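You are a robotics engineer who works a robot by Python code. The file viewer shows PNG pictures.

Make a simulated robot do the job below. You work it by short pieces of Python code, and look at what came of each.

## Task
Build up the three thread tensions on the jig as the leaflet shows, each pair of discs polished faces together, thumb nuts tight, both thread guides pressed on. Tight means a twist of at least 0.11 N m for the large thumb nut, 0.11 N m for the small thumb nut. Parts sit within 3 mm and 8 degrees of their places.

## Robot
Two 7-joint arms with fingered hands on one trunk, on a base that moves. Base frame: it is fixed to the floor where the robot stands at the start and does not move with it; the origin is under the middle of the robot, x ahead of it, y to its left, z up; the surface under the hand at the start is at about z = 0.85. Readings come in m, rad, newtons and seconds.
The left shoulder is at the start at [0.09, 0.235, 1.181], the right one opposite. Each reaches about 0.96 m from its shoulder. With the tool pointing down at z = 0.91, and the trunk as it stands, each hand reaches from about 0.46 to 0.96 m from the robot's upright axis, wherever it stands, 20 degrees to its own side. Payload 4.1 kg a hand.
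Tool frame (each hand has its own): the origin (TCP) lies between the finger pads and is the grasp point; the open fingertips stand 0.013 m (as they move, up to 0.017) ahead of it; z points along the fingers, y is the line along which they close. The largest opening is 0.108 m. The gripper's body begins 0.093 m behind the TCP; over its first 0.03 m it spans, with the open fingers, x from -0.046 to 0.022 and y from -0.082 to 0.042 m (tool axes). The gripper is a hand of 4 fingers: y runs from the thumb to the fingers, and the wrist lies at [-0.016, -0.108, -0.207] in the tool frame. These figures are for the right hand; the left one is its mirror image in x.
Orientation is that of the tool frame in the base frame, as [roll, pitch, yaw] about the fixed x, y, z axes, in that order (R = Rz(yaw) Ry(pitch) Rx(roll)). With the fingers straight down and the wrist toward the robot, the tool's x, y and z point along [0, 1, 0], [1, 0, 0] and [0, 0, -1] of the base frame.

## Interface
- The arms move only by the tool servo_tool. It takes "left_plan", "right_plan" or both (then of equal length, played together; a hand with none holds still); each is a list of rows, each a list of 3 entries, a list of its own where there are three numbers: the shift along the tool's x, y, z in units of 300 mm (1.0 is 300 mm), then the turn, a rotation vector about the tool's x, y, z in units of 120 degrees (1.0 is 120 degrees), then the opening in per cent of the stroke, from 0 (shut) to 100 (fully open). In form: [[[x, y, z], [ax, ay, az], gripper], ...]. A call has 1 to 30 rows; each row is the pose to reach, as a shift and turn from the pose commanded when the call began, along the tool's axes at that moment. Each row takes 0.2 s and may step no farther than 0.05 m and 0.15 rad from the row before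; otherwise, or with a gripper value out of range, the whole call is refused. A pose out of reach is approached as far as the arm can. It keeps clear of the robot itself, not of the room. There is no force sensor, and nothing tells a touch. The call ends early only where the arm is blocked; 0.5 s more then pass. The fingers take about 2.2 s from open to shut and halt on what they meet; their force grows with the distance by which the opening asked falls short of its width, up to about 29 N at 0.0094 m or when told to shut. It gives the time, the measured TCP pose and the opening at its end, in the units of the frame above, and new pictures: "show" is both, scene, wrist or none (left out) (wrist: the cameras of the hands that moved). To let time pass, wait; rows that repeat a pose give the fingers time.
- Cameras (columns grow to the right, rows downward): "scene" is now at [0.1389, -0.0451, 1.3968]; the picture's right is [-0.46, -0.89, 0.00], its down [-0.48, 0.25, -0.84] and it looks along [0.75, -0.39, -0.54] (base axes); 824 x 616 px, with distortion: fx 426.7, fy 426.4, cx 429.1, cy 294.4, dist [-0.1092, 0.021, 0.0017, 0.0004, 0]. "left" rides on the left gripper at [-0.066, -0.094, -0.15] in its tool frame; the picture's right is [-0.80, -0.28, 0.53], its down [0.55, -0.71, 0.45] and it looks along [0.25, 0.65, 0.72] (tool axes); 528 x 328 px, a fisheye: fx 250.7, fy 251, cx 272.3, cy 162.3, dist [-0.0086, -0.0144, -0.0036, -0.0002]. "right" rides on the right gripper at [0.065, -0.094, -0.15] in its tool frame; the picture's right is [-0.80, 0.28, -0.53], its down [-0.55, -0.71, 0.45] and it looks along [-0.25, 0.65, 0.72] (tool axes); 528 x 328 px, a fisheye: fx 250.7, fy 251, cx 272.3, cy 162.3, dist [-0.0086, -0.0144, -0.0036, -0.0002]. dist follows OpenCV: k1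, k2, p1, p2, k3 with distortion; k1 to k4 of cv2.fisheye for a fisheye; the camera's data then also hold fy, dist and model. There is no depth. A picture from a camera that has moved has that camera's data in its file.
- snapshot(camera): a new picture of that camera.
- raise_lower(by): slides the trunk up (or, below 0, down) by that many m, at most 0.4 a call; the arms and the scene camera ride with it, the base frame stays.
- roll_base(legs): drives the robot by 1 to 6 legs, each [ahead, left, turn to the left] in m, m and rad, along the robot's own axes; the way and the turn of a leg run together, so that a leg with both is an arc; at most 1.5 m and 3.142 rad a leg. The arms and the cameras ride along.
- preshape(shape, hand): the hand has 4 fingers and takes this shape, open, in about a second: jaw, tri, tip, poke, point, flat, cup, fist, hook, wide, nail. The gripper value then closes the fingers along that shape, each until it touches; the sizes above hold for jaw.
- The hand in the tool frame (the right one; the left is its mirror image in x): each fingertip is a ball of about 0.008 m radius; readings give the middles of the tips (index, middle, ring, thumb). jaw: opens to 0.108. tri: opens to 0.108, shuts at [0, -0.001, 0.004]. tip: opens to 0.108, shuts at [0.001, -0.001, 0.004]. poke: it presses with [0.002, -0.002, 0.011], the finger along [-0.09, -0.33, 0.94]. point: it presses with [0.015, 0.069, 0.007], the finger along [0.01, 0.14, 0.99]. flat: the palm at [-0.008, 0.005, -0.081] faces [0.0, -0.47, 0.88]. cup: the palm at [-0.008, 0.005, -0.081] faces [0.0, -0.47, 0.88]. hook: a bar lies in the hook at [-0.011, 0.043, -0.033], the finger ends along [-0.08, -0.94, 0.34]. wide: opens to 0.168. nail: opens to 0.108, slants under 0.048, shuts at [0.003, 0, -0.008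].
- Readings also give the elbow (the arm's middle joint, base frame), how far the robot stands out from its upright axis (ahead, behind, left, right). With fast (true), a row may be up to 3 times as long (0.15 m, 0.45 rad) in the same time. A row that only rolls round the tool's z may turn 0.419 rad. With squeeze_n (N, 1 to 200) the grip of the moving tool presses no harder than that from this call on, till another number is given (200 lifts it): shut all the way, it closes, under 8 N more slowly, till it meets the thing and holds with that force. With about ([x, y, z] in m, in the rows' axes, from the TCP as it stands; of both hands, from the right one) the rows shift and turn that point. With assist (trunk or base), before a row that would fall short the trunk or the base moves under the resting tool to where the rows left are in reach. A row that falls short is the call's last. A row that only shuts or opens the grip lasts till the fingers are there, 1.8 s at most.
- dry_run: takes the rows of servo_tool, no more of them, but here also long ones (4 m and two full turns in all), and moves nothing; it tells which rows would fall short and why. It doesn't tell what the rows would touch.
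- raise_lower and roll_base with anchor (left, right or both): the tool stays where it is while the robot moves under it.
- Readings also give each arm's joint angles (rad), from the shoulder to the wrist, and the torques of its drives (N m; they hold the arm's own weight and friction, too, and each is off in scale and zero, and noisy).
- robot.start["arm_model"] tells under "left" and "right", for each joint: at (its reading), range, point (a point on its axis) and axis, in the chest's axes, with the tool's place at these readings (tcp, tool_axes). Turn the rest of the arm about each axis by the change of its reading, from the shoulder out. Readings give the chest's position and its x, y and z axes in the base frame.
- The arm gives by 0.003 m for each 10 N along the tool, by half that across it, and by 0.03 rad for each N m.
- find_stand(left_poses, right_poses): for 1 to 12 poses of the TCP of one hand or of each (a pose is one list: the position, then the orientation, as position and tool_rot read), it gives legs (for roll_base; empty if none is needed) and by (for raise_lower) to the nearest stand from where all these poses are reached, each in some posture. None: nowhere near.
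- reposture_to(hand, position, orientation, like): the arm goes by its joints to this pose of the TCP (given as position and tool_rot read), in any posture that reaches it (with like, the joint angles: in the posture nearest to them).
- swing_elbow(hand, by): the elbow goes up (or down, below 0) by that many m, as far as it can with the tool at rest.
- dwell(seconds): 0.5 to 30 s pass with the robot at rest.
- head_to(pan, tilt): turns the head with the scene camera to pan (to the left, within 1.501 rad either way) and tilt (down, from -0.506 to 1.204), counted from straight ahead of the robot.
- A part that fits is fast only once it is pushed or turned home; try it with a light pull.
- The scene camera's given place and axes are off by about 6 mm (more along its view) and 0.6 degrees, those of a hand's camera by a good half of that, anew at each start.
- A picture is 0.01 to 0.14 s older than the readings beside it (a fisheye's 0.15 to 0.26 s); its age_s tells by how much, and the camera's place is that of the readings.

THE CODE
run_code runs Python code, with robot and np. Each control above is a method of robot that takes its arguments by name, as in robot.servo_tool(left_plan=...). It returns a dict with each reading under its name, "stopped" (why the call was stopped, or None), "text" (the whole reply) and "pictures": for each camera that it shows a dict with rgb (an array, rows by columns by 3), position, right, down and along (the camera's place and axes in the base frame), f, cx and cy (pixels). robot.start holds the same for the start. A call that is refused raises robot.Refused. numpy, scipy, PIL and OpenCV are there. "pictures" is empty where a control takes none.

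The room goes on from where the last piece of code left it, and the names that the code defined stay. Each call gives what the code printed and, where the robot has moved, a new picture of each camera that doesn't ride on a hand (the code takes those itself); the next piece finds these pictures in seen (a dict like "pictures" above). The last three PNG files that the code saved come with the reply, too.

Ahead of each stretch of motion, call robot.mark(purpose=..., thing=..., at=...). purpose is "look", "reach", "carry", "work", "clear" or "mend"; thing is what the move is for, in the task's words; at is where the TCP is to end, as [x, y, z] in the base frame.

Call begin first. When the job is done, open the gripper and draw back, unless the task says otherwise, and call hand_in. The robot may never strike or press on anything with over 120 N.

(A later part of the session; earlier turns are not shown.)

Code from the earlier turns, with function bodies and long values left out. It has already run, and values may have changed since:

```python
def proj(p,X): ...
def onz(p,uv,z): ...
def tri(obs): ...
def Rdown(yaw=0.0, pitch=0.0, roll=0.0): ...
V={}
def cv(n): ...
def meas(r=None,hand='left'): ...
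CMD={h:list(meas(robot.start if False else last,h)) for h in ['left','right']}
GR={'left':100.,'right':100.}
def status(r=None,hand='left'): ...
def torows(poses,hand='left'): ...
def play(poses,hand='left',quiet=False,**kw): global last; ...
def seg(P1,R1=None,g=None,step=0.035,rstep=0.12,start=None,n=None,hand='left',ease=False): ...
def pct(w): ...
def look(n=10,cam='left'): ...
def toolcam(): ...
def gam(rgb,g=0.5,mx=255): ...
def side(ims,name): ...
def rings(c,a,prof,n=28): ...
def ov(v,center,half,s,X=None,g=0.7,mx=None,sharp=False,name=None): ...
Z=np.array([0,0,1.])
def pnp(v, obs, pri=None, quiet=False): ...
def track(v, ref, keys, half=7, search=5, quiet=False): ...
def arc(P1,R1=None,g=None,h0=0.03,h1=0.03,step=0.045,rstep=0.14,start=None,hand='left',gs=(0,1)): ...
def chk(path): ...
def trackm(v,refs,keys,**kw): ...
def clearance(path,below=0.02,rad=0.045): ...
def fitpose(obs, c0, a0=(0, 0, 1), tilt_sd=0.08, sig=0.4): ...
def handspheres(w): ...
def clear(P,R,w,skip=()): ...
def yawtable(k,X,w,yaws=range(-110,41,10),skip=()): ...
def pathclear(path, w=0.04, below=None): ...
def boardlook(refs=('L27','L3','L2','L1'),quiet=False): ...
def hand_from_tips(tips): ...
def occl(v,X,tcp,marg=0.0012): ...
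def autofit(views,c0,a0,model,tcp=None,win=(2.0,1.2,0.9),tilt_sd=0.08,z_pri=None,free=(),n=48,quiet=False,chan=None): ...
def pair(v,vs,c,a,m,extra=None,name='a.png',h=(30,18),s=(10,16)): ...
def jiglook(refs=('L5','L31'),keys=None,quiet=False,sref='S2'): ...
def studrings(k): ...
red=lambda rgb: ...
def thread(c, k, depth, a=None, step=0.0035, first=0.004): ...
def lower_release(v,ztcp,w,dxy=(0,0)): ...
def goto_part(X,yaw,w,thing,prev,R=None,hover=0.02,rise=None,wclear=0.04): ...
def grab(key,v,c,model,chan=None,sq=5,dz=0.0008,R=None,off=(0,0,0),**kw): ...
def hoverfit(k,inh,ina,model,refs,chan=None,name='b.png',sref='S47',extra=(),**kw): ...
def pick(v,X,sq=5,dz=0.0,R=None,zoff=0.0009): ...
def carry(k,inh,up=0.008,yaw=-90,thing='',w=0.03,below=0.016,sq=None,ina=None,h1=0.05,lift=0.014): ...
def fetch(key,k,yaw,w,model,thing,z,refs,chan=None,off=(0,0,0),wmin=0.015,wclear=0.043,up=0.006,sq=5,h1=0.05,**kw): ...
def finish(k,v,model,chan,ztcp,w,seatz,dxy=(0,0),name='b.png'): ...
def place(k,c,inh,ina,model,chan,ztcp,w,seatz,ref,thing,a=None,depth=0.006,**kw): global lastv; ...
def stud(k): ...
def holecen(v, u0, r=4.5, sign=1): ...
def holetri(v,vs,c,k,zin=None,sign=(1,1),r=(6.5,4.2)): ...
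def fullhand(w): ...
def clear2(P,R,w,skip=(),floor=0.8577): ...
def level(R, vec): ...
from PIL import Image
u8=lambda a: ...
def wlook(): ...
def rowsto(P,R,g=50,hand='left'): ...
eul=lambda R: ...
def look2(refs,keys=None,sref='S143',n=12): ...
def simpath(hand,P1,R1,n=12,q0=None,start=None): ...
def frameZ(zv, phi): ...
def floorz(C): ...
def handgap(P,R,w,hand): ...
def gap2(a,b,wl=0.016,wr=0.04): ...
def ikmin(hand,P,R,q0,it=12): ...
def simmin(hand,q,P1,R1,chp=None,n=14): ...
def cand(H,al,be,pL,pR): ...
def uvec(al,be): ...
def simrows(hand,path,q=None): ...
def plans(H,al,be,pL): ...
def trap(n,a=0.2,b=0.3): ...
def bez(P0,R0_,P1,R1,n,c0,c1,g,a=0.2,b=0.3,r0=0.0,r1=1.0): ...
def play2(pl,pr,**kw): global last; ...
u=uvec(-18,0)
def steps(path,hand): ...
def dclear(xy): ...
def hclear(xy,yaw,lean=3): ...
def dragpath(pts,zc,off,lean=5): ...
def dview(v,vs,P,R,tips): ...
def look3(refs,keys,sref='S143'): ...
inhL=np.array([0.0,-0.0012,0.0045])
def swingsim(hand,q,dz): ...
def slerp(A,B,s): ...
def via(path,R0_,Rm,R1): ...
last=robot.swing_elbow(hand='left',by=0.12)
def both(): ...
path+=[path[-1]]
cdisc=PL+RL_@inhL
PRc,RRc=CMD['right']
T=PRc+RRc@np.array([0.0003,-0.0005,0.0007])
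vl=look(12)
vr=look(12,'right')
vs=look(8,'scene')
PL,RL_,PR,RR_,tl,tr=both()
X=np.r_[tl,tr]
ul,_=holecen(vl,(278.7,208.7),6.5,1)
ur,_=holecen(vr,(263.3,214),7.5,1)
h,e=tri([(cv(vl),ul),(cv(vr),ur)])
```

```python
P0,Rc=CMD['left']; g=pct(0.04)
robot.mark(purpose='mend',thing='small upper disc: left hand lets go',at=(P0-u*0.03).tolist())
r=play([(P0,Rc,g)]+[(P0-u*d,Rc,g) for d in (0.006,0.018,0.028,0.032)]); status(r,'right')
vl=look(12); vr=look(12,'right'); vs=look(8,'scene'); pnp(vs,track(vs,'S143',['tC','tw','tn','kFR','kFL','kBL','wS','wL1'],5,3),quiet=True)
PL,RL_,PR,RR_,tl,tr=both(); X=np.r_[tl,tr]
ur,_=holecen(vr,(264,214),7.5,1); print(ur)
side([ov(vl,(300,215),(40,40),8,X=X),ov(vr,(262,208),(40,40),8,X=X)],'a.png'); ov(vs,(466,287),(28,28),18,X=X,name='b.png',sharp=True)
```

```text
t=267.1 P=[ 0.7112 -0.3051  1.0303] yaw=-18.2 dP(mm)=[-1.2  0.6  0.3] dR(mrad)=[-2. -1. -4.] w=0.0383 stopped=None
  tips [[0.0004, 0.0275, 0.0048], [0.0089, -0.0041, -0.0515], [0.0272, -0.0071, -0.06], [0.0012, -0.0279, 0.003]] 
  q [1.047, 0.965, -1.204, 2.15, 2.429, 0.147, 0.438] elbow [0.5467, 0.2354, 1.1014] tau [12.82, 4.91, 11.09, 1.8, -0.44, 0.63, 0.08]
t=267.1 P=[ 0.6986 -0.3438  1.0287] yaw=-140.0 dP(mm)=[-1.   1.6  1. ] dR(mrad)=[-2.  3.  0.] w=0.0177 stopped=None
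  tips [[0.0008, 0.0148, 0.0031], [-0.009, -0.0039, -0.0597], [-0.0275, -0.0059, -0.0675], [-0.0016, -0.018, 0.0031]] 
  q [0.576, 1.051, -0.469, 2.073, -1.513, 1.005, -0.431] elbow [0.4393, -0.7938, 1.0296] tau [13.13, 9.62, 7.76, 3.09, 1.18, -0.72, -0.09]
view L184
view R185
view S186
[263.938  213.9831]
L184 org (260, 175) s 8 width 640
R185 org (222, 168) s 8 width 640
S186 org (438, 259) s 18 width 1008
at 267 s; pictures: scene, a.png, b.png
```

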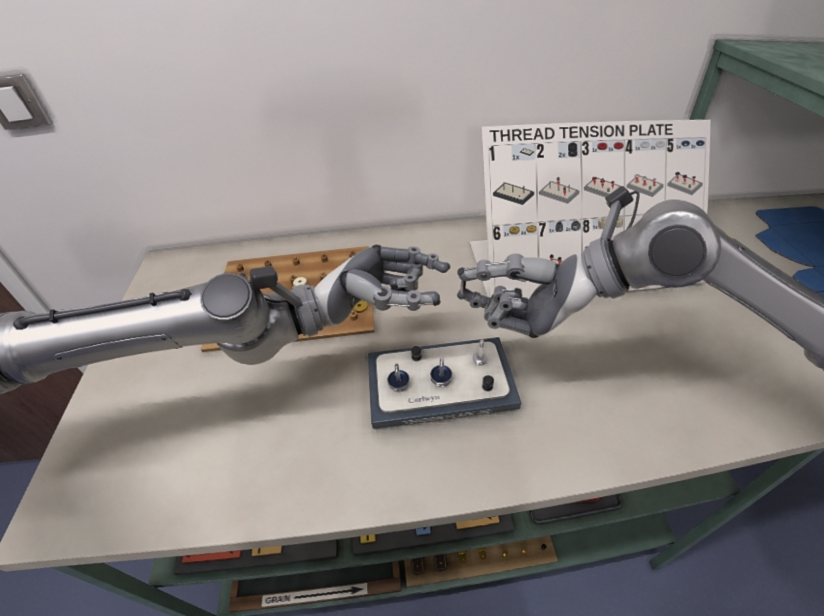

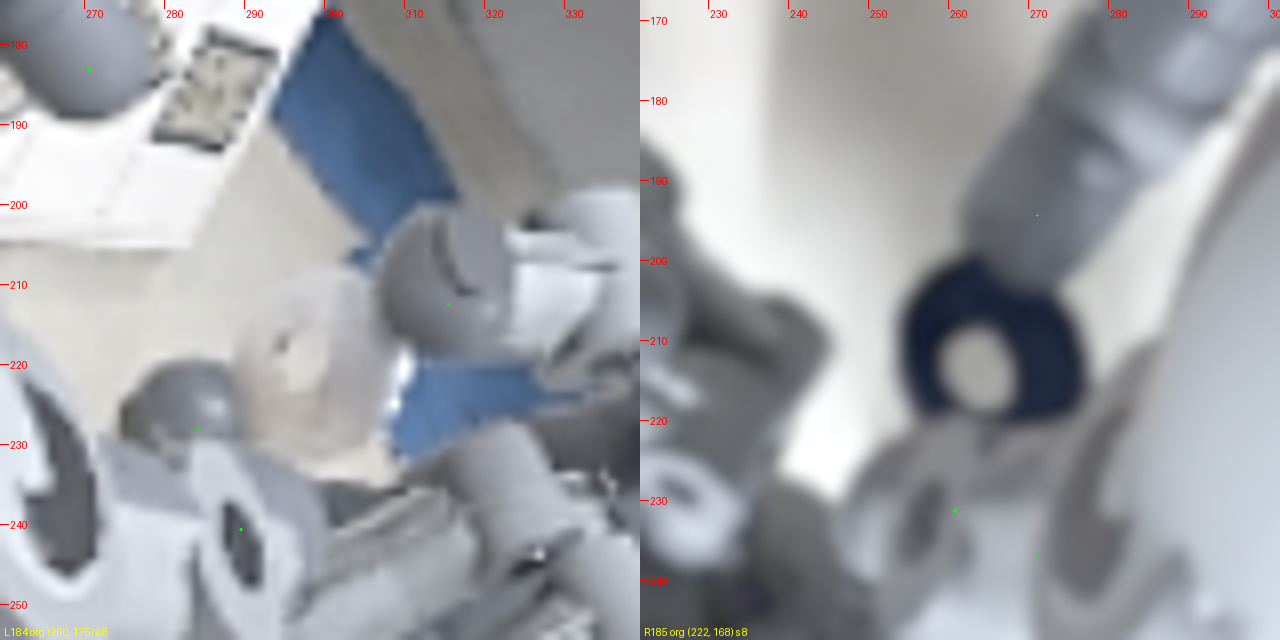

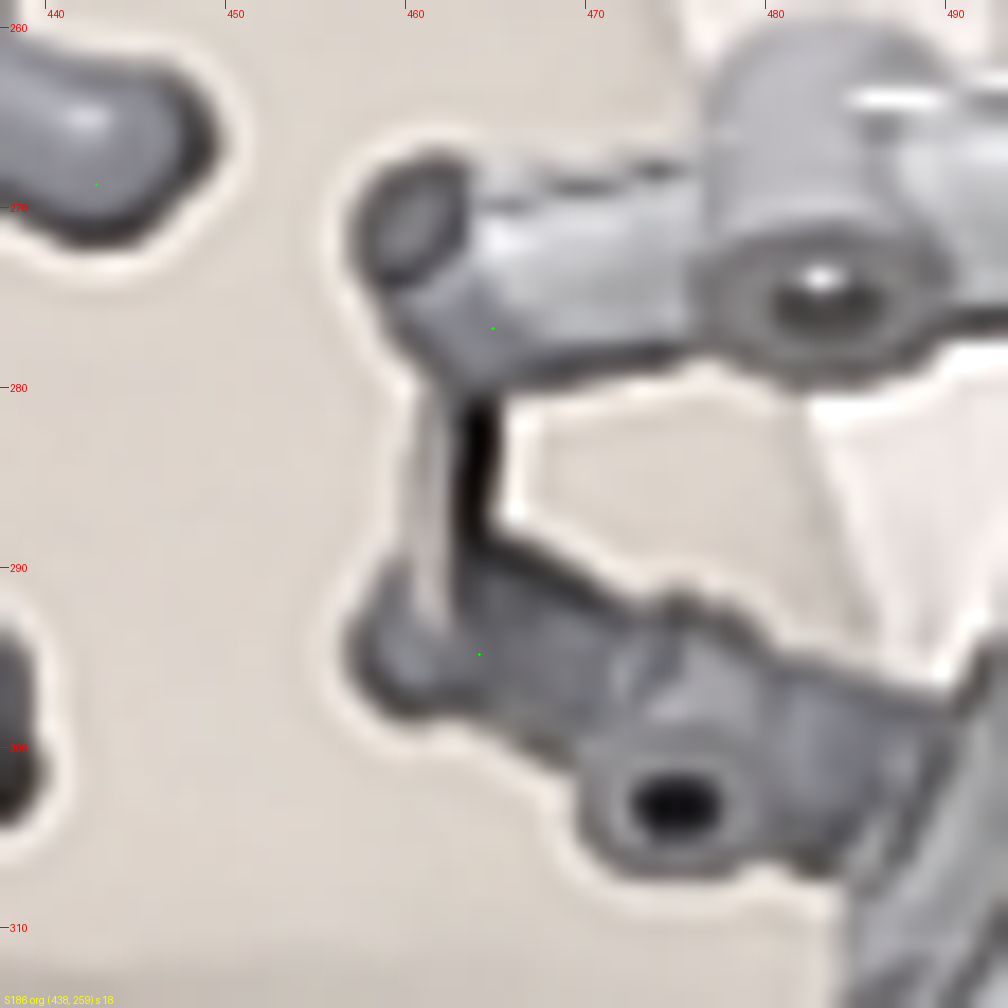

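```python
inhR=np.array([0.0,-0.002,0.0062])   # hole in the right tool frame
S3=stud('s3'); P0,R0_=CMD['right']
for yw in (0,-15,-25,-35,-45):
    Rr=Rdown(yw); T=S3+[0,0,0.009]-Rr@inhR
    pr=bez(P0,R0_,T,Rr,20,u*0.03,np.array([0,0,0.07]),0,r1=0.92)
    res=simrows('right',pr); print(yw,steps(pr,'right'),np.round(res[1:5],2),res[5].round(2),res[6].round(2),res[0].round(2),robot.dry_run(right_plan=torows(pr,'right'))['text'][:50].split('\n')[0])
P0l,R0l=CMD['left']
for TLo,yw in [([0.78,-0.22,0.97],-100),([0.78,-0.22,0.96],-110),([0.80,-0.20,0.95],-105)]:
    Rl=Rdown(yw); pl=bez(P0l,R0l,TLo,Rl,20,-u*0.05,np.array([0,0,0.02]),pct(0.04))
    res=simrows('left',pl); cam=dict(toolcam()); Xt=Rl.T@(S3-np.array(TLo)); print(TLo,yw,steps(pl,'left'),np.round(res[1:5],2),res[5].round(2),res[0].round(2),'s3 px',proj(cam,Xt).round(0),np.linalg.norm(Xt-cam['position']).round(2))
```

```text
0 (0.007, 0.166) [0.   0.32 0.33 1.03] [ 0.57 -0.72  1.14] [ 0.59 -0.39  1.14] [ 1.19  0.95 -1.02  2.19 -2.25  1.59 -1.75] every row is in reach
-15 (0.007, 0.154) [0.   0.25 0.25 1.03] [ 0.59 -0.69  1.16] [ 0.59 -0.36  1.15] [ 1.27  0.89 -1.11  2.16 -2.25  1.75 -1.46] every row is in reach
-25 (0.007, 0.147) [0.   0.15 0.16 1.03] [ 0.6  -0.67  1.17] [ 0.59 -0.34  1.15] [ 1.32  0.84 -1.15  2.12 -2.21  1.85 -1.28] every row is in reach
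-35 (0.007, 0.14) [0.   0.07 0.08 1.03] [ 0.61 -0.65  1.17] [ 0.6  -0.32  1.15] [ 1.35  0.8  -1.19  2.07 -2.17  1.93 -1.11] every row is in reach
-45 (0.007, 0.134) [0.   0.02 0.02 1.03] [ 0.62 -0.64  1.18] [ 0.61 -0.31  1.15] [ 1.39  0.76 -1.24  2.01 -2.1   1.98 -0.94] every row is in reach
[0.78, -0.22, 0.97] -100 (0.009, 0.134) [0.   0.39 0.75 1.07] [0.61 0.16 1.14] [ 1.26  0.77 -0.99  1.76  1.82 -1.21 -0.58] s3 px [[293.  92.]] 0.33
[0.78, -0.22, 0.96] -110 (0.009, 0.141) [0.   0.39 0.64 1.04] [0.61 0.14 1.11] [ 1.21  0.69 -0.9   1.68  1.84 -1.36 -0.77] s3 px [[270.  98.]] 0.33
[0.8, -0.2, 0.95] -105 (0.011, 0.138) [0.   0.39 0.68 1.05] [0.61 0.15 1.11] [ 1.2   0.73 -0.92  1.64  1.83 -1.32 -0.76] s3 px [[278.  72.]] 0.34
at 267 s; pictures: scene
```

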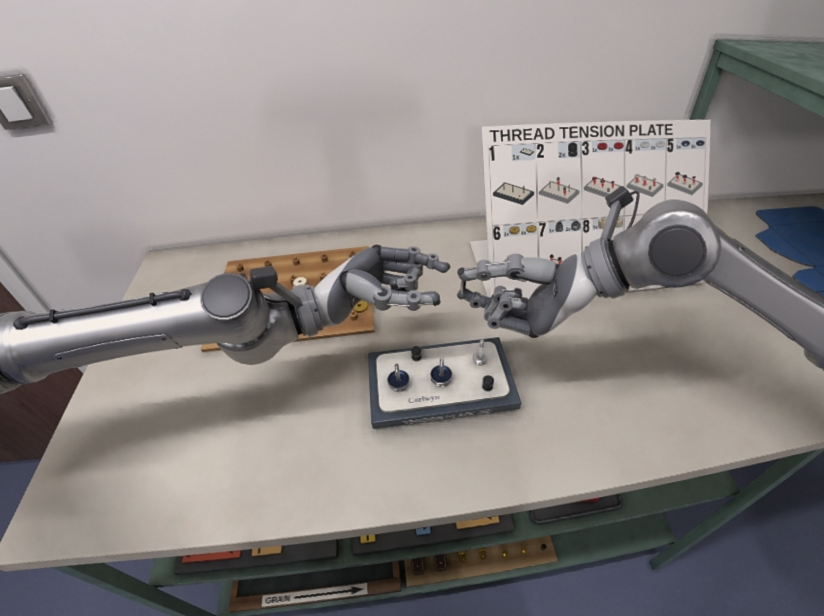

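```python
Rr=Rdown(0); TRs=S3+[0,0,0.010]-Rr@inhR
pr=bez(P0,R0_,TRs,Rr,24,u*0.03,np.array([0,0,0.07]),0,r1=0.92); pr+=[pr[-1]]
Rl=Rdown(-100); TLo=np.array([0.772,-0.238,0.965])
pl=bez(P0l,R0l,TLo,Rl,22,-u*0.06,np.array([0,0.02,0.02]),pct(0.04)); pl+=[pl[-1]]*3
print(steps(pl,'left'),steps(pr,'right'),np.round(simrows('left',pl)[1:5],2),np.round(simrows('right',pr)[1:5],2))
g2=[round(gap2(a,b,0.04,0.018)*1000) for a,b in zip(pl,pr)]; print(g2)
print([round(handgap(p_[0],p_[1],0.04,'left')*1000) for p_ in pl]); print([round(handgap(p_[0],p_[1],0.02,'right')*1000) for p_ in pr])
d=robot.dry_run(left_plan=torows(pl),right_plan=torows(pr,'right'))['text']; print(d[:60])
assert 'every row' in d and min(g2[3:])>20 and max(steps(pl,'left')[1],steps(pr,'right')[1])<0.15
robot.mark(purpose='carry',thing='small upper disc',at=TRs.tolist())
r=play2(pl,pr,squeeze_n=4)
vl=look(15); vr=look(15,'right'); vs=look(6,'scene')
side([Image.fromarray(u8(gam(V[k]['rgb'],0.8))).resize((924,574),Image.LANCZOS) for k in (vl,vr)],'a.png')
```

```text
(0.008, 0.122) (0.006, 0.138) [0.   0.38 0.73 1.07] [0.   0.32 0.33 1.03]
[32, 35, 39, 47, 55, 64, 71, 78, 84, 90, 95, 101, 106, 108, 110, 110, 104, 96, 87, 82, 80, 79, 79, 79, 79]
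[64, 66, 69, 74, 82, 87, 85, 81, 77, 73, 69, 65, 60, 55, 50, 53, 46, 40, 35, 32, 31, 30, 30, 30, 30]
[62, 63, 65, 67, 68, 68, 65, 62, 58, 53, 48, 44, 39, 35, 30, 26, 21, 17, 14, 10, 8, 6, 4, 4, 4]
every row is in reach
left fingertips at the last pose, as n
t=272.3 P=[ 0.7722 -0.2381  0.9642] yaw=-99.9 dP(mm)=[ 0.2 -0.1 -0.8] dR(mrad)=[-1.  3.  2.] w=0.0383 stopped=None
  tips [[0.0004, 0.0275, 0.0048], [0.0089, -0.0041, -0.0515], [0.0272, -0.0071, -0.06], [0.0012, -0.0279, 0.003]] 
  q [1.265, 0.759, -1.012, 1.81, 1.789, -1.176, -0.522] elbow [0.6113, 0.1516, 1.1372] tau [15.81, 3.75, 10.46, 0.22, -0.28, 0.85, 0.13]
t=272.3 P=[ 0.6986 -0.3679  0.9409] yaw=-0.1 dP(mm)=[-1.   2.   1.9] dR(mrad)=[ 2. -1. -2.] w=0.0176 stopped=None
  tips [[0.0008, 0.0148, 0.0031], [-0.009, -0.0039, -0.0597], [-0.0275, -0.0059, -0.0675], [-0.0016, -0.018, 0.0031]] 
  q [1.208, 0.955, -1.026, 2.206, -2.241, 1.606, -1.724] elbow [0.5721, -0.7191, 1.1498] tau [16.74, 6.02, 8.18, 0.72, 0.1, 0.03, 0.0]
view L187
view R188
view S189
at 272 s; pictures: scene, a.png
```

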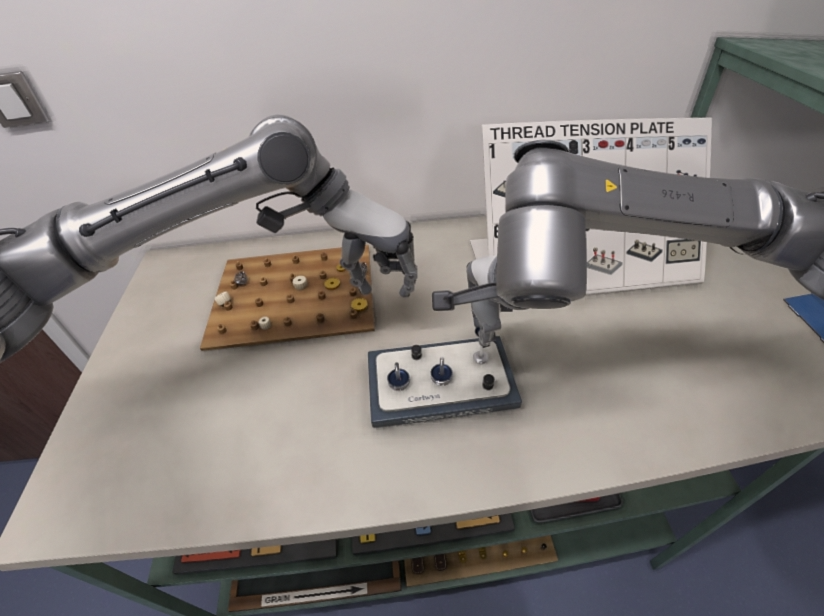

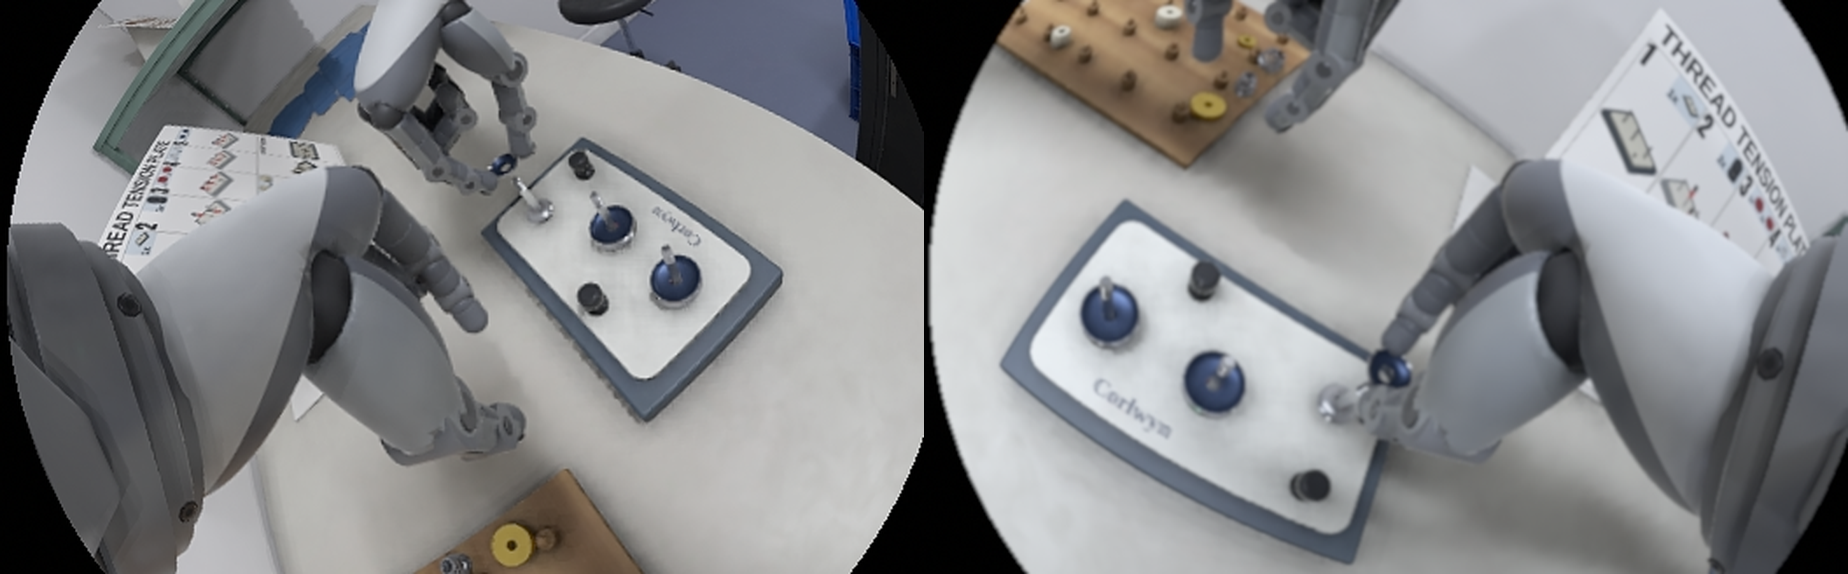

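```python
JK2=['tC','tw','tn','kFR','kFL','kBL']
o=trackm(vl,['L90','L78','L100','L5','L31'],JK2+['p1t','p2t'],half=6,search=4); pnp(vl,o,pri=np.r_[[.002]*3,[.003]*3])
o=trackm(vr,['L90','L78','L100','L5','L31','S143'],JK2+['p1t','p2t'],half=7,search=5); pnp(vr,o,pri=np.r_[[.003]*3,[.005]*3])
pnp(vs,track(vs,'S143',JK2+['wL1','nL1','nS'],5,3))
PL,RL_,PR,RR_,tl,tr=both(); h0=PR+RR_@inhR
X=np.r_[studrings('s3'),[h0]]
side([ov(vl,S3,(22,26),13,X=X,sharp=True),ov(vr,S3,(26,26),13,X=X,sharp=True),ov(vs,S3,(22,26),13,X=X,sharp=True)],'a.png')
```

```text
L187 dv [ 0.1  0.5  0.6 -0.5  0.4  2.7] res {'tw': [-0.2, 0.0], 'tn': [-0.2, -0.1], 'tC': [-0.1, -0.0], 'kFL': [0.1, 0.1], 'kBL': [0.6, 0.1]}
R188 dv [ 2.5 -1.7  1.1 -1.9  0.2  2.3] res {'tC': [-0.1, -0.4], 'tw': [0.1, -0.1], 'tn': [-0.0, -0.1], 'kFR': [0.1, 0.0], 'kFL': [0.0, 0.2], 'kBL': [-1.3, -0.0], 'p1t': [0.4, 1.0]}
S189 dv [ 0.   0.1 -0.1 -0.1  0.1  0.2] res {'tC': [-0.1, 0.1], 'tw': [-0.1, 0.1], 'tn': [-0.2, 0.1], 'kFR': [-0.0, -0.4], 'kFL': [0.2, 0.1], 'kBL': [0.0, 0.1], 'wL1': [-0.0, -0.1], 'nL1': [0.1, 0.0], 'nS': [0.0, 0.0]}
L187 org (271, 75) s 13 width 572
R188 org (229, 194) s 13 width 676
S189 org (460, 313) s 13 width 572
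at 272 s; pictures: a.png
```

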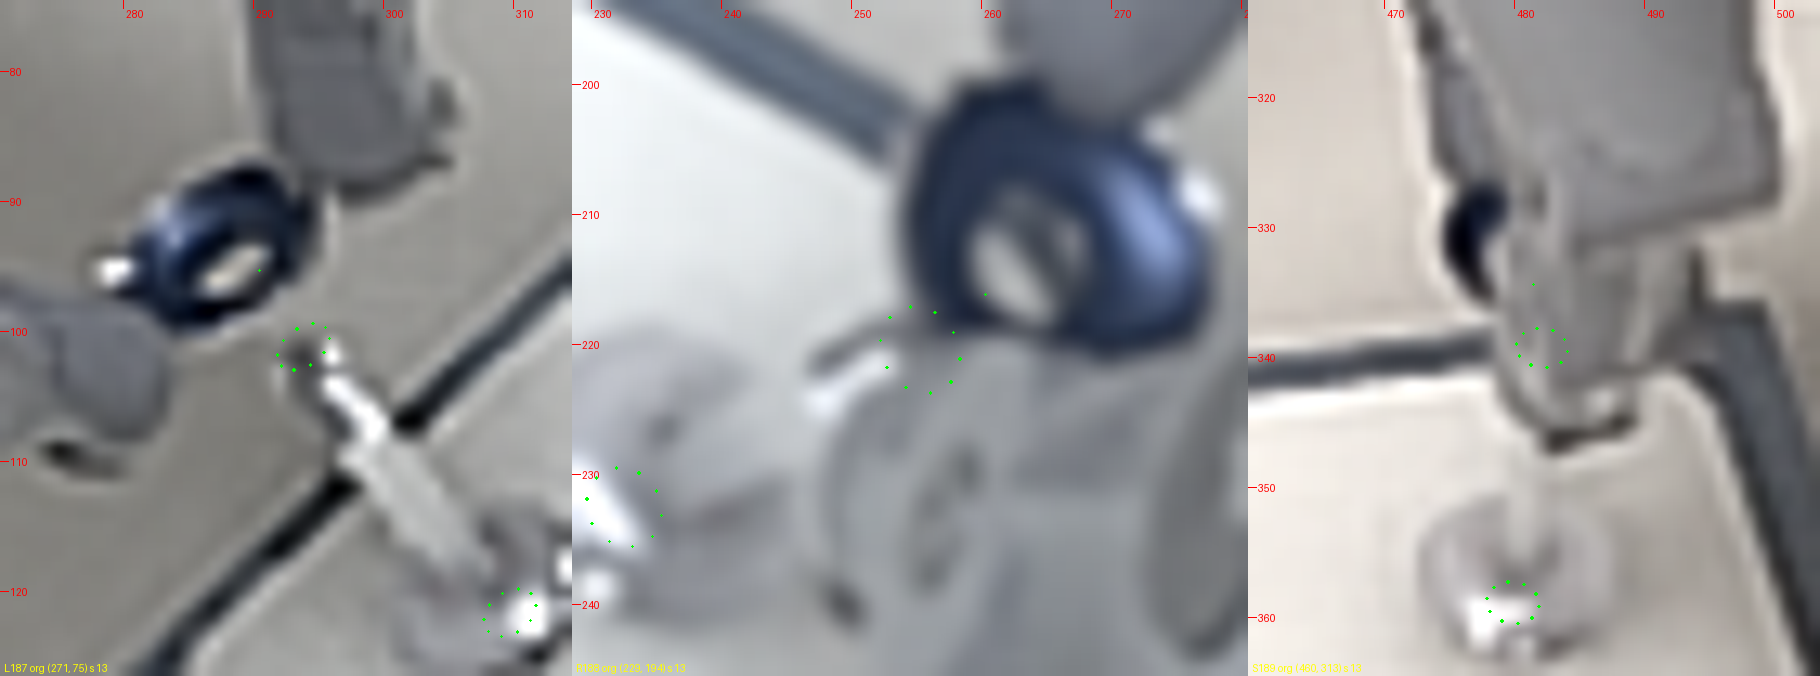

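```python
def discR(vl,vr,vs,ul0,name='a.png'):
    ul,rl=holecen(vl,ul0,3.6,1); ur=np.array([263.9,214.0])
    h,e=tri([(cv(vl),ul),(cv(vr),ur)]); print('hole',ul.round(2),rl,h,'off',((h-S3)*1000).round(1),e)
    blue=lambda rgb: np.clip(rgb[...,:2].mean(2),0,110)[...,None]*1.0
    c,a,m=autofit([vl,vr],h+[0,0,0.0025],Z,[(0.0103,0,'all')],None,chan=blue); print('rim off',((c-S3)*1000).round(1))
    X=np.r_[studrings('s3'),rings(c,a,[(0.0103,0)]),[h]]
    side([ov(vl,S3,(22,26),13,X=X,sharp=True),ov(vr,S3,(26,26),13,X=X,sharp=True),ov(vs,S3,(22,26),13,X=X,sharp=True)],name)
    return h,c,a
h,c,a=discR(vl,vr,vs,(288.3,95.2))
```

```text
hole [288.5   95.35] 2.00961605311981 [ 0.6987 -0.3691  0.9361] off [ 1.1  0.7 13.3] [array([-0.36, -0.06]), array([-0.52,  0.24])]
fit [ 0.6985 -0.3693  0.9391] tilt [-4.7 -0.8] rms 0.4 sd [0.2 0.2 0.2 1.3 0.9] n {('L187', 0): 26, ('R188', 0): 20} model 
rim off [ 0.9  0.6 16.3]
L187 org (271, 75) s 13 width 572
R188 org (229, 194) s 13 width 676
S189 org (460, 313) s 13 width 572
at 272 s; pictures: a.png
```

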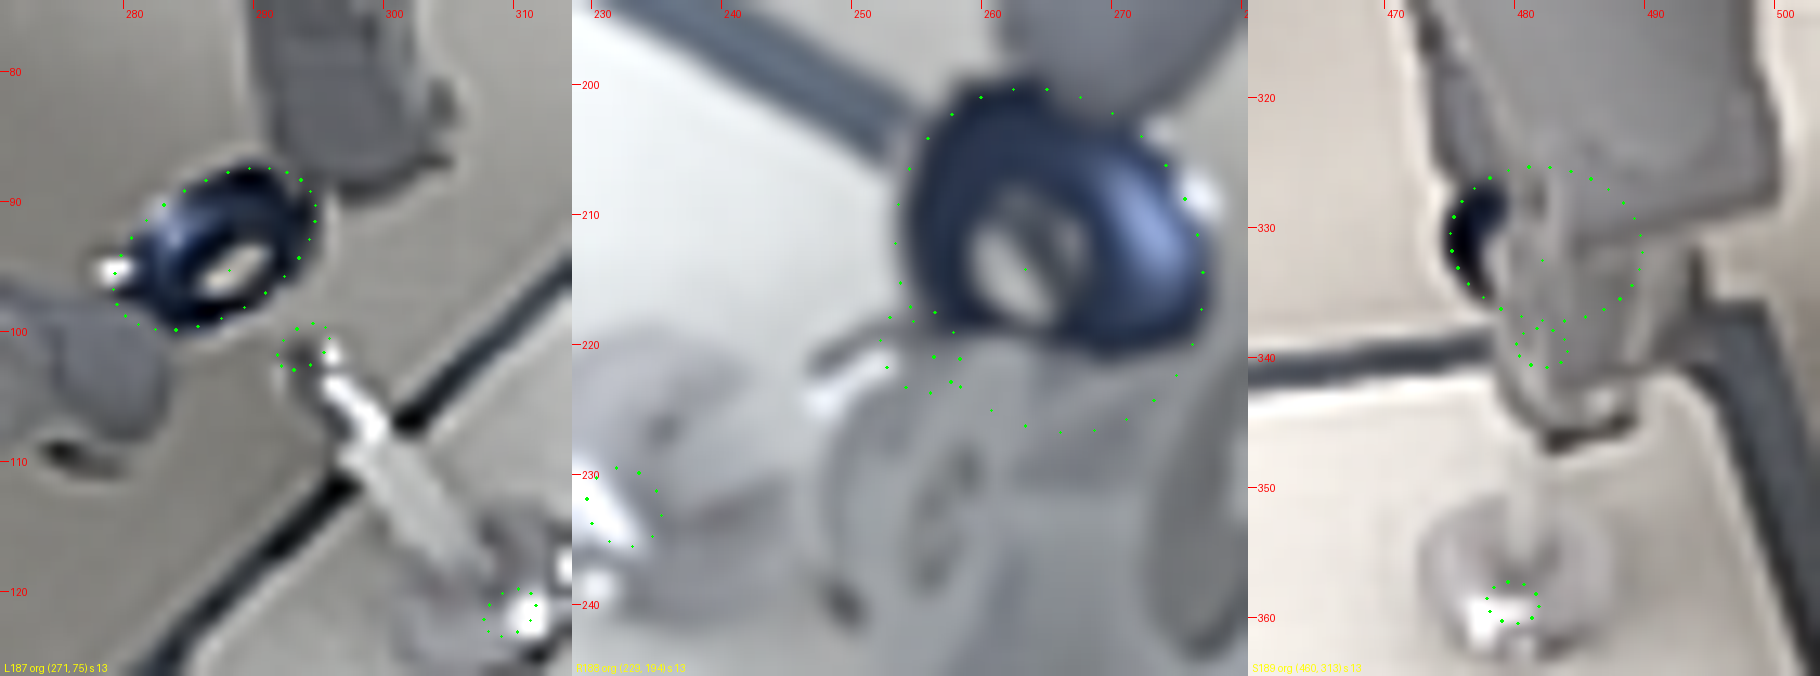

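```python
P0,Rc=CMD['right']; T=P0+np.array([-0.0011,-0.0007,-0.0105])
path=seg(T,n=4,ease=True,hand='right'); path+=[path[-1]]
r=play(path,hand='right',squeeze_n=4)
def look_r(vl0,vr0):
    vl=look(15); vr=look(15,'right'); vs=look(6,'scene')
    pnp(vl,trackm(vl,[vl0],JK2+['p1t','p2t'],half=6,search=4),pri=np.r_[[.002]*3,[.003]*3],quiet=True)
    pnp(vr,trackm(vr,[vr0],JK2+['p1t','p2t'],half=7,search=6),pri=np.r_[[.003]*3,[.005]*3],quiet=True)
    pnp(vs,track(vs,'S143',JK2+['wL1','nL1','nS'],5,3),quiet=True); return vl,vr,vs
vl,vr,vs=look_r(vl,vr)
hh=S3+[0,0,0.0028]
ur=np.array([263.9,214.0]); blue=lambda rgb: np.clip(rgb[...,:2].mean(2),0,110)[...,None]*1.0
c,a,m=autofit([vl,vr],hh+[0,0,0.003],a,[(0.0103,0,'all')],None,chan=blue); print('rim off',((c-S3)*1000).round(1),'hole off',((onz(cv(vr),ur,c[2]-0.003)[0]-S3)*1000).round(1))
X=np.r_[studrings('s3'),rings(c,a,[(0.0103,0)])]
side([ov(vl,S3,(22,26),13,X=X,sharp=True),ov(vr,S3,(26,26),13,X=X,sharp=True),ov(vs,S3,(22,26),13,X=X,sharp=True)],'a.png')
```

```text
t=273.3 P=[ 0.6972 -0.3689  0.9302] yaw=-0.1 dP(mm)=[-1.3  1.7  1.7] dR(mrad)=[ 2. -1. -2.] w=0.0177 stopped=None
  tips [[0.0008, 0.0148, 0.0031], [-0.009, -0.0039, -0.0597], [-0.0275, -0.0059, -0.0675], [-0.0016, -0.018, 0.0031]] 
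  q [1.189, 0.951, -1.04, 2.211, -2.267, 1.597, -1.716] elbow [0.5699, -0.7176, 1.1425] tau [16.87, 5.76, 7.75, 1.59, -0.08, 0.1, 0.0]
view L190
view R191
view S192
fit [ 0.6981 -0.3697  0.9286] tilt [-5.4 -1.7] rms 0.35 sd [0.1 0.1 0.2 1.1 0.7] n {('L190', 0): 30, ('R191', 0): 22} model 
rim off [0.5 0.1 5.8] hole off [ 0.9 -0.3  2.8]
L190 org (271, 74) s 13 width 572
R191 org (235, 189) s 13 width 676
S192 org (460, 313) s 13 width 572
at 273 s; pictures: scene, a.png
```

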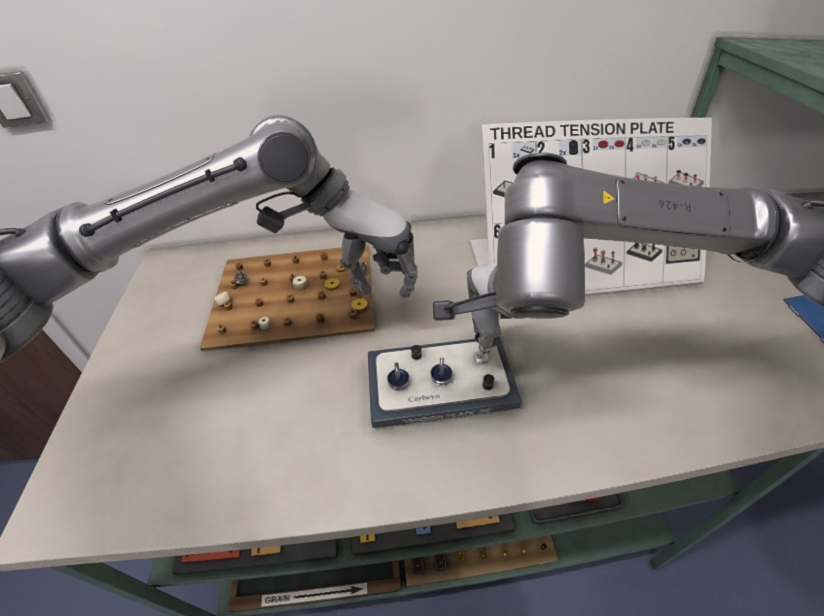

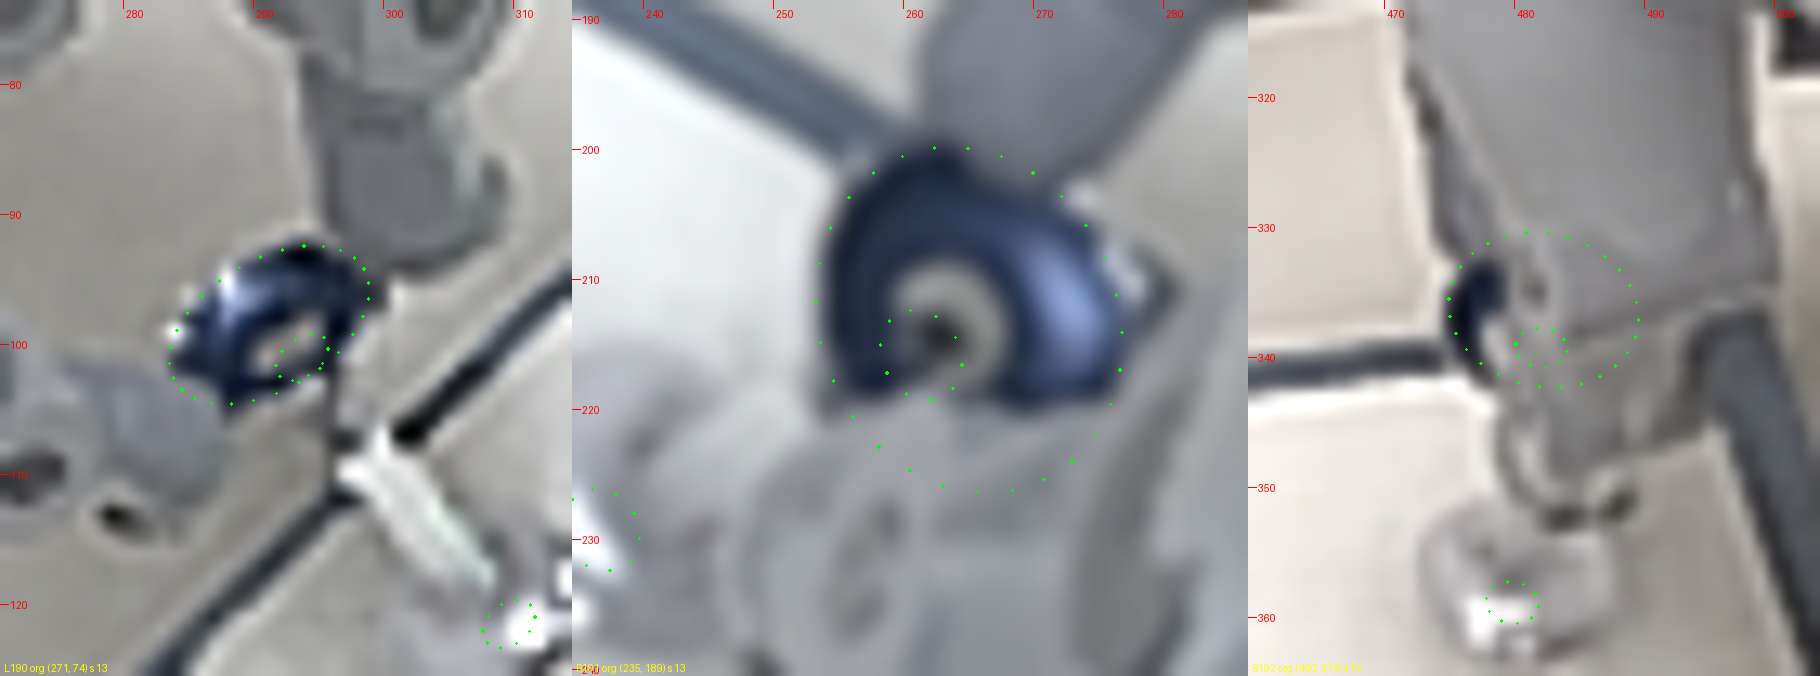

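```python
P0,Rc=CMD['right']; T=P0+np.array([-0.0004,0,0])
path=[(T-[0,0,dz],Rc,0) for dz in (0.002,0.005,0.008,0.011,0.011)]
r=play(path,hand='right',squeeze_n=4)
vl,vr,vs=look_r(vl,vr)
c,a,m=autofit([vl,vr],c-[0,0,0.011],a,[(0.0103,0,'all')],None,chan=blue); print('rim off',((c-S3)*1000).round(1))
X=np.r_[studrings('s3'),rings(c,a,[(0.0103,0)])]
side([ov(vl,S3,(22,26),13,X=X,sharp=True),ov(vr,S3,(26,26),13,X=X,sharp=True),ov(vs,S3,(22,26),13,X=X,sharp=True)],'a.png')
```

```text
t=274.4 P=[ 0.6967 -0.3686  0.9182] yaw=-0.1 dP(mm)=[-1.4  2.   0.7] dR(mrad)=[ 2. -1. -2.] w=0.0176 stopped=None
  tips [[0.0013, 0.0158, 0.0041], [-0.009, -0.0039, -0.0597], [-0.0275, -0.0059, -0.0675], [-0.0001, -0.0165, 0.0038]] 
  q [1.173, 0.948, -1.054, 2.21, -2.292, 1.585, -1.712] elbow [0.5681, -0.7194, 1.1392] tau [16.2, 6.49, 7.34, 2.4, 0.05, -0.01, 0.01]
view L193
view R194
view S195
fit [ 0.698  -0.37    0.9181] tilt [-2.8 -1.7] rms 0.36 sd [0.1 0.1 0.2 1.2 0.9] n {('L193', 0): 30, ('R194', 0): 28} model 
rim off [ 0.4 -0.2 -4.7]
L193 org (271, 75) s 13 width 572
R194 org (242, 183) s 13 width 676
S195 org (460, 313) s 13 width 572
at 274 s; pictures: scene, a.png
```

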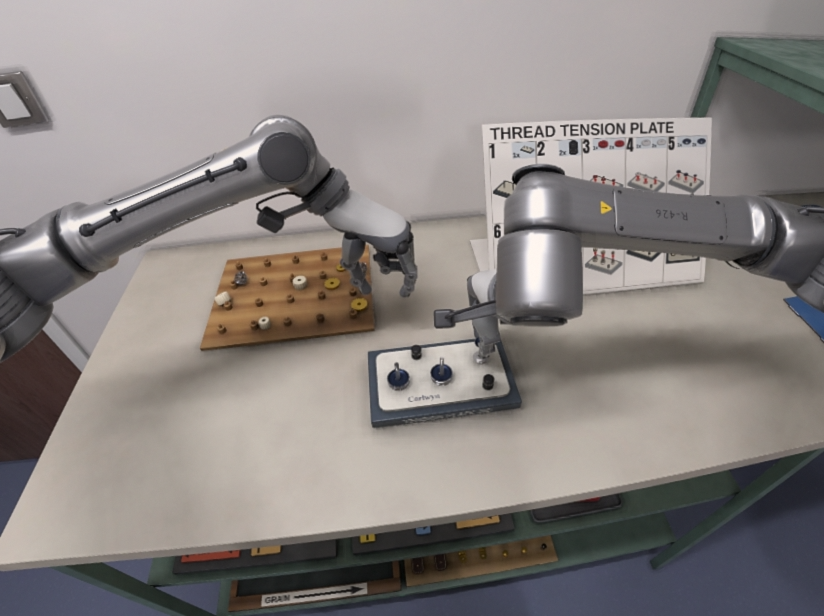

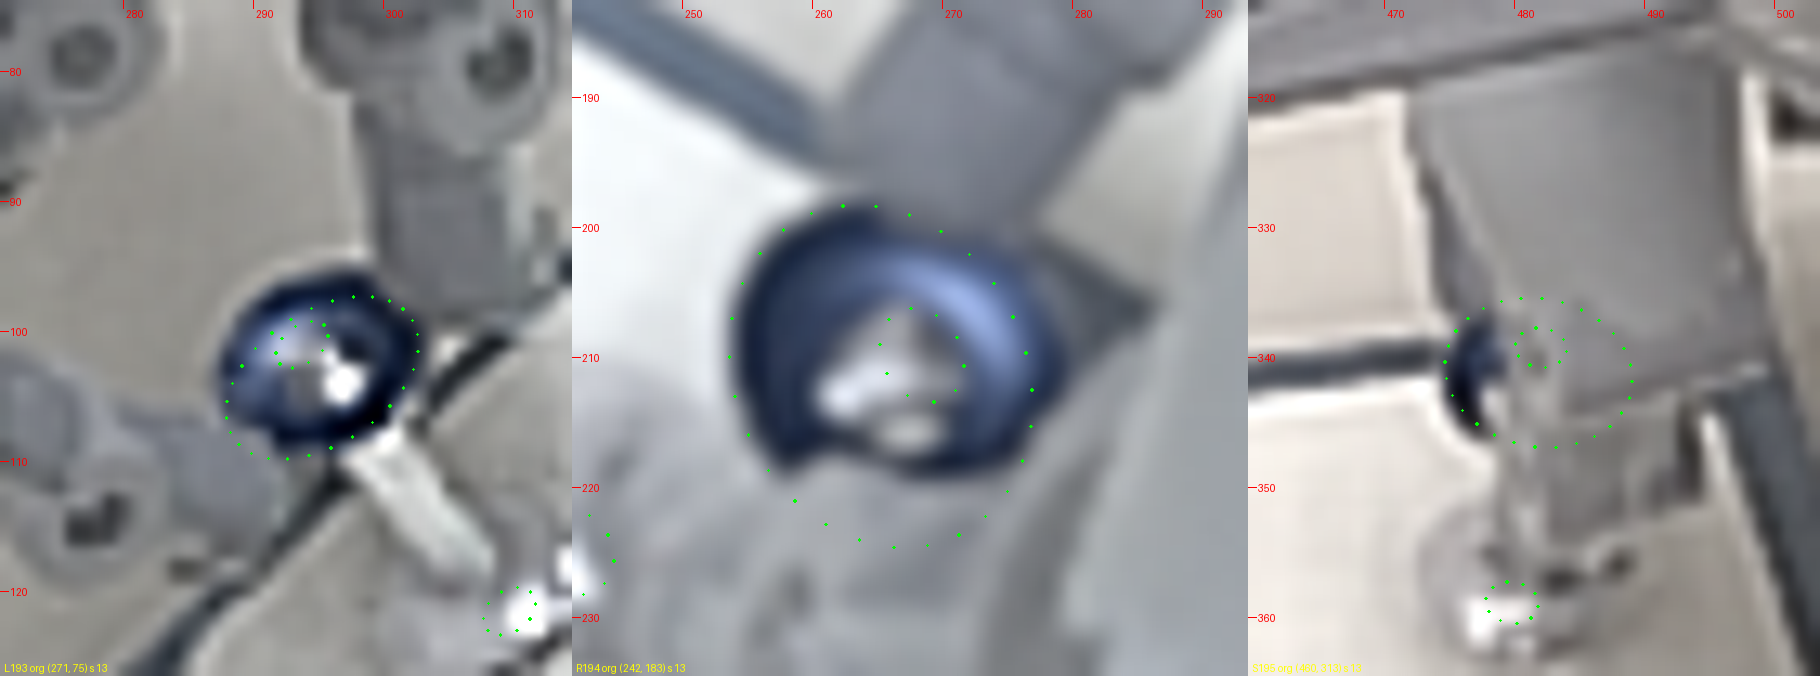

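```python
P0,Rc=CMD['right']; T=P0+np.array([0.0003,0,-0.0235])
path=seg(T,n=5,ease=True,hand='right')+[(T,Rc,pct(0.031)),(T,Rc,pct(0.031))]
r=play(path,hand='right',squeeze_n=4)
vl,vr,vs=look_r(vl,vr)
seat=np.r_[S3[:2],0.889]
c,a,m=autofit([vl,vr],seat,Z,[(0.0103,0,'all')],None,chan=blue,win=(3,2,1)); print('seat off',((c-seat)*1000).round(1))
X=np.r_[studrings('s3'),rings(seat,Z,[(0.0103,0)])]
side([ov(vl,seat,(22,26),13,X=X,sharp=True),ov(vr,seat,(26,26),13,X=X,sharp=True),ov(vs,seat,(22,26),13,X=X,sharp=True)],'a.png')
```

```text
t=277.3 P=[ 0.6976 -0.3688  0.8941] yaw=-0.1 dP(mm)=[-0.8  1.8  0.1] dR(mrad)=[ 2. -1. -2.] w=0.0297 stopped=None
  tips [[0.0, 0.0235, 0.0044], [-0.0096, -0.0027, -0.052], [-0.0264, -0.0084, -0.0603], [-0.0022, -0.0238, 0.0024]] 
  q [1.136, 0.935, -1.086, 2.201, -2.347, 1.559, -1.705] elbow [0.5683, -0.7195, 1.1228] tau [16.33, 6.18, 7.73, 1.77, 0.05, 0.0, -0.02]
view L196
view R197
view S198
fit [ 0.6981 -0.3698  0.89  ] tilt [-0.5  2.8] rms 0.36 sd [0.1 0.1 0.2 1.  1. ] n {('L196', 0): 38, ('R197', 0): 36} model 
seat off [0.5 0.1 1. ]
L196 org (283, 90) s 13 width 572
R197 org (235, 187) s 13 width 676
S198 org (458, 328) s 13 width 572
at 277 s; pictures: scene, a.png
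```

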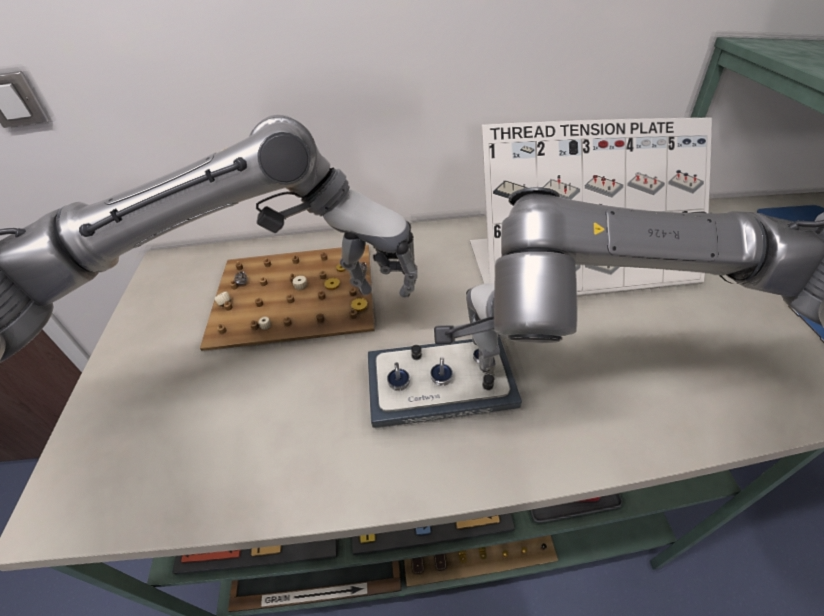

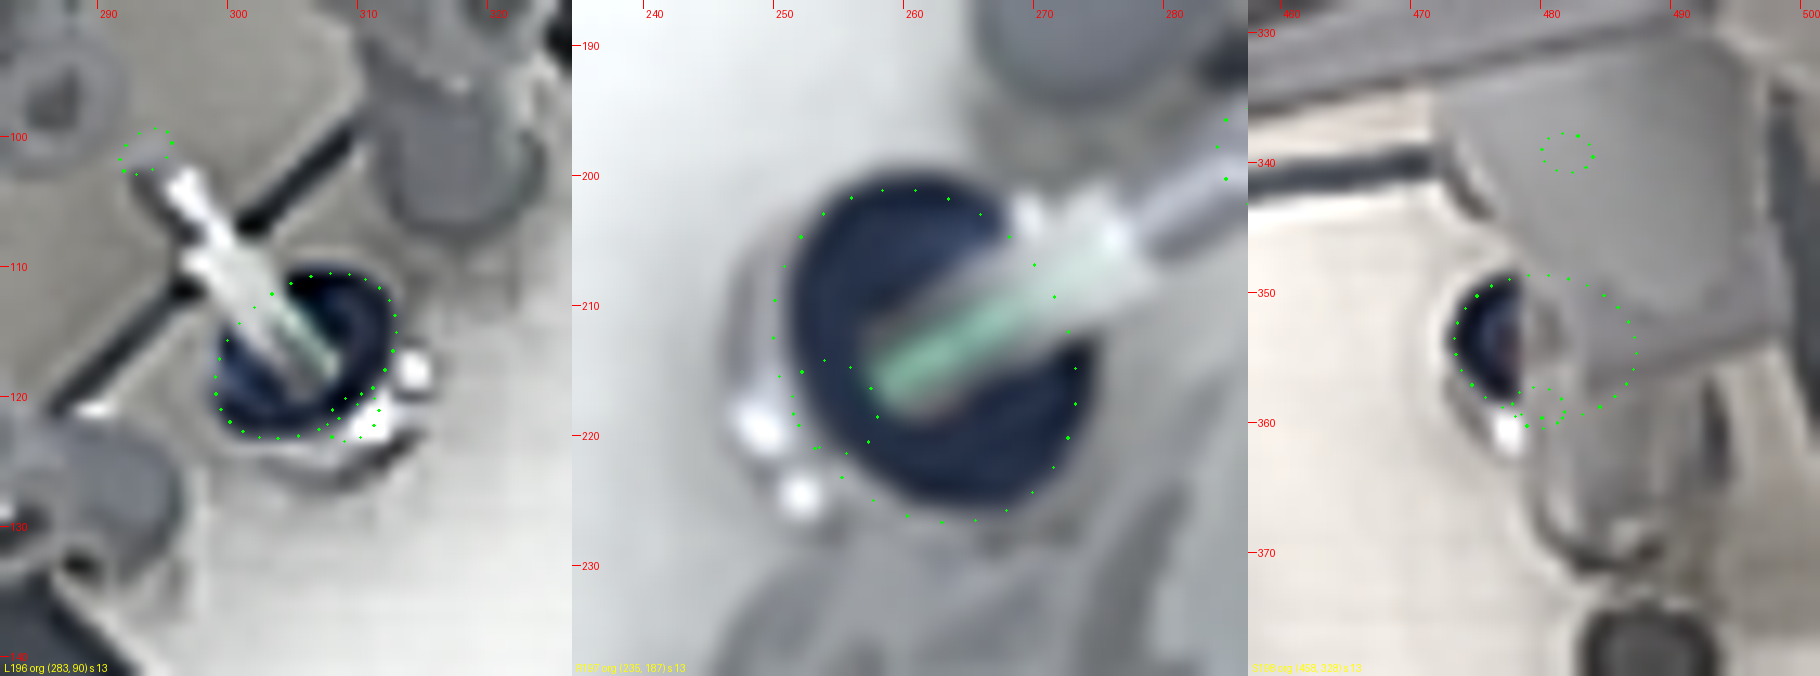

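```python
Xi=tri([(cv('S143'),np.array([516.5,228.])),(cv('R151'),np.array([104.,3.]))]); print(Xi)
Xi=Xi[0]; cands=[]
for k in V:
    p=cv(k); d=Xi-p['position']; 
    if d@p['along']<0.05: continue
    uu=proj(p,Xi)[0]; Hh,Ww=p['rgb'].shape[:2]
    if 8<uu[0]<Ww-8 and 4<uu[1]<Hh-8:
        px_=p['rgb'][int(uu[1])-4:int(uu[1])+5,int(uu[0])-4:int(uu[0])+5].reshape(-1,3); yel=(px_[:,0]-px_[:,2]).max()
        if yel>40: cands.append((round(np.linalg.norm(d)/p['f']*1000,2),k))
cands.sort(); print(cands[:14])
side([ov(k,Xi+[0,-0.012,0],(24,16),12,sharp=False) for _,k in cands[:3]],'a.png')
side([ov(k,Xi+[0,-0.012,0],(24,16),12,sharp=True) for k in [c_[1] for c_ in cands if c_[1][0]=='S'][:1]+[c_[1] for c_ in cands if c_[1][0]=='L'][:2]],'b.png')
```

```text
(array([ 0.8923, -0.4654,  0.9727]), [array([-0.05, -0.29]), array([ 0.49, -0.17])])
[(np.float64(1.34), 'R197'), (np.float64(1.72), 'L94'), (np.float64(1.73), 'S154'), (np.float64(1.73), 'S160'), (np.float64(1.74), 'S143'), (np.float64(1.74), 'S145'), (np.float64(1.74), 'S147'), (np.float64(1.74), 'S149'), (np.float64(1.74), 'S152'), (np.float64(1.74), 'S156'), (np.float64(1.74), 'S158'), (np.float64(1.74), 'S162'), (np.float64(1.74), 'S164'), (np.float64(1.74), 'S166')]
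R197 org (385, 87) s 12 width 576
L94 org (76, 118) s 12 width 576
S154 org (499, 210) s 12 width 576
S154 org (499, 210) s 12 width 576
L94 org (76, 118) s 12 width 576
L1 org (461, 32) s 12 width 576
at 277 s; pictures: a.png, b.png
```

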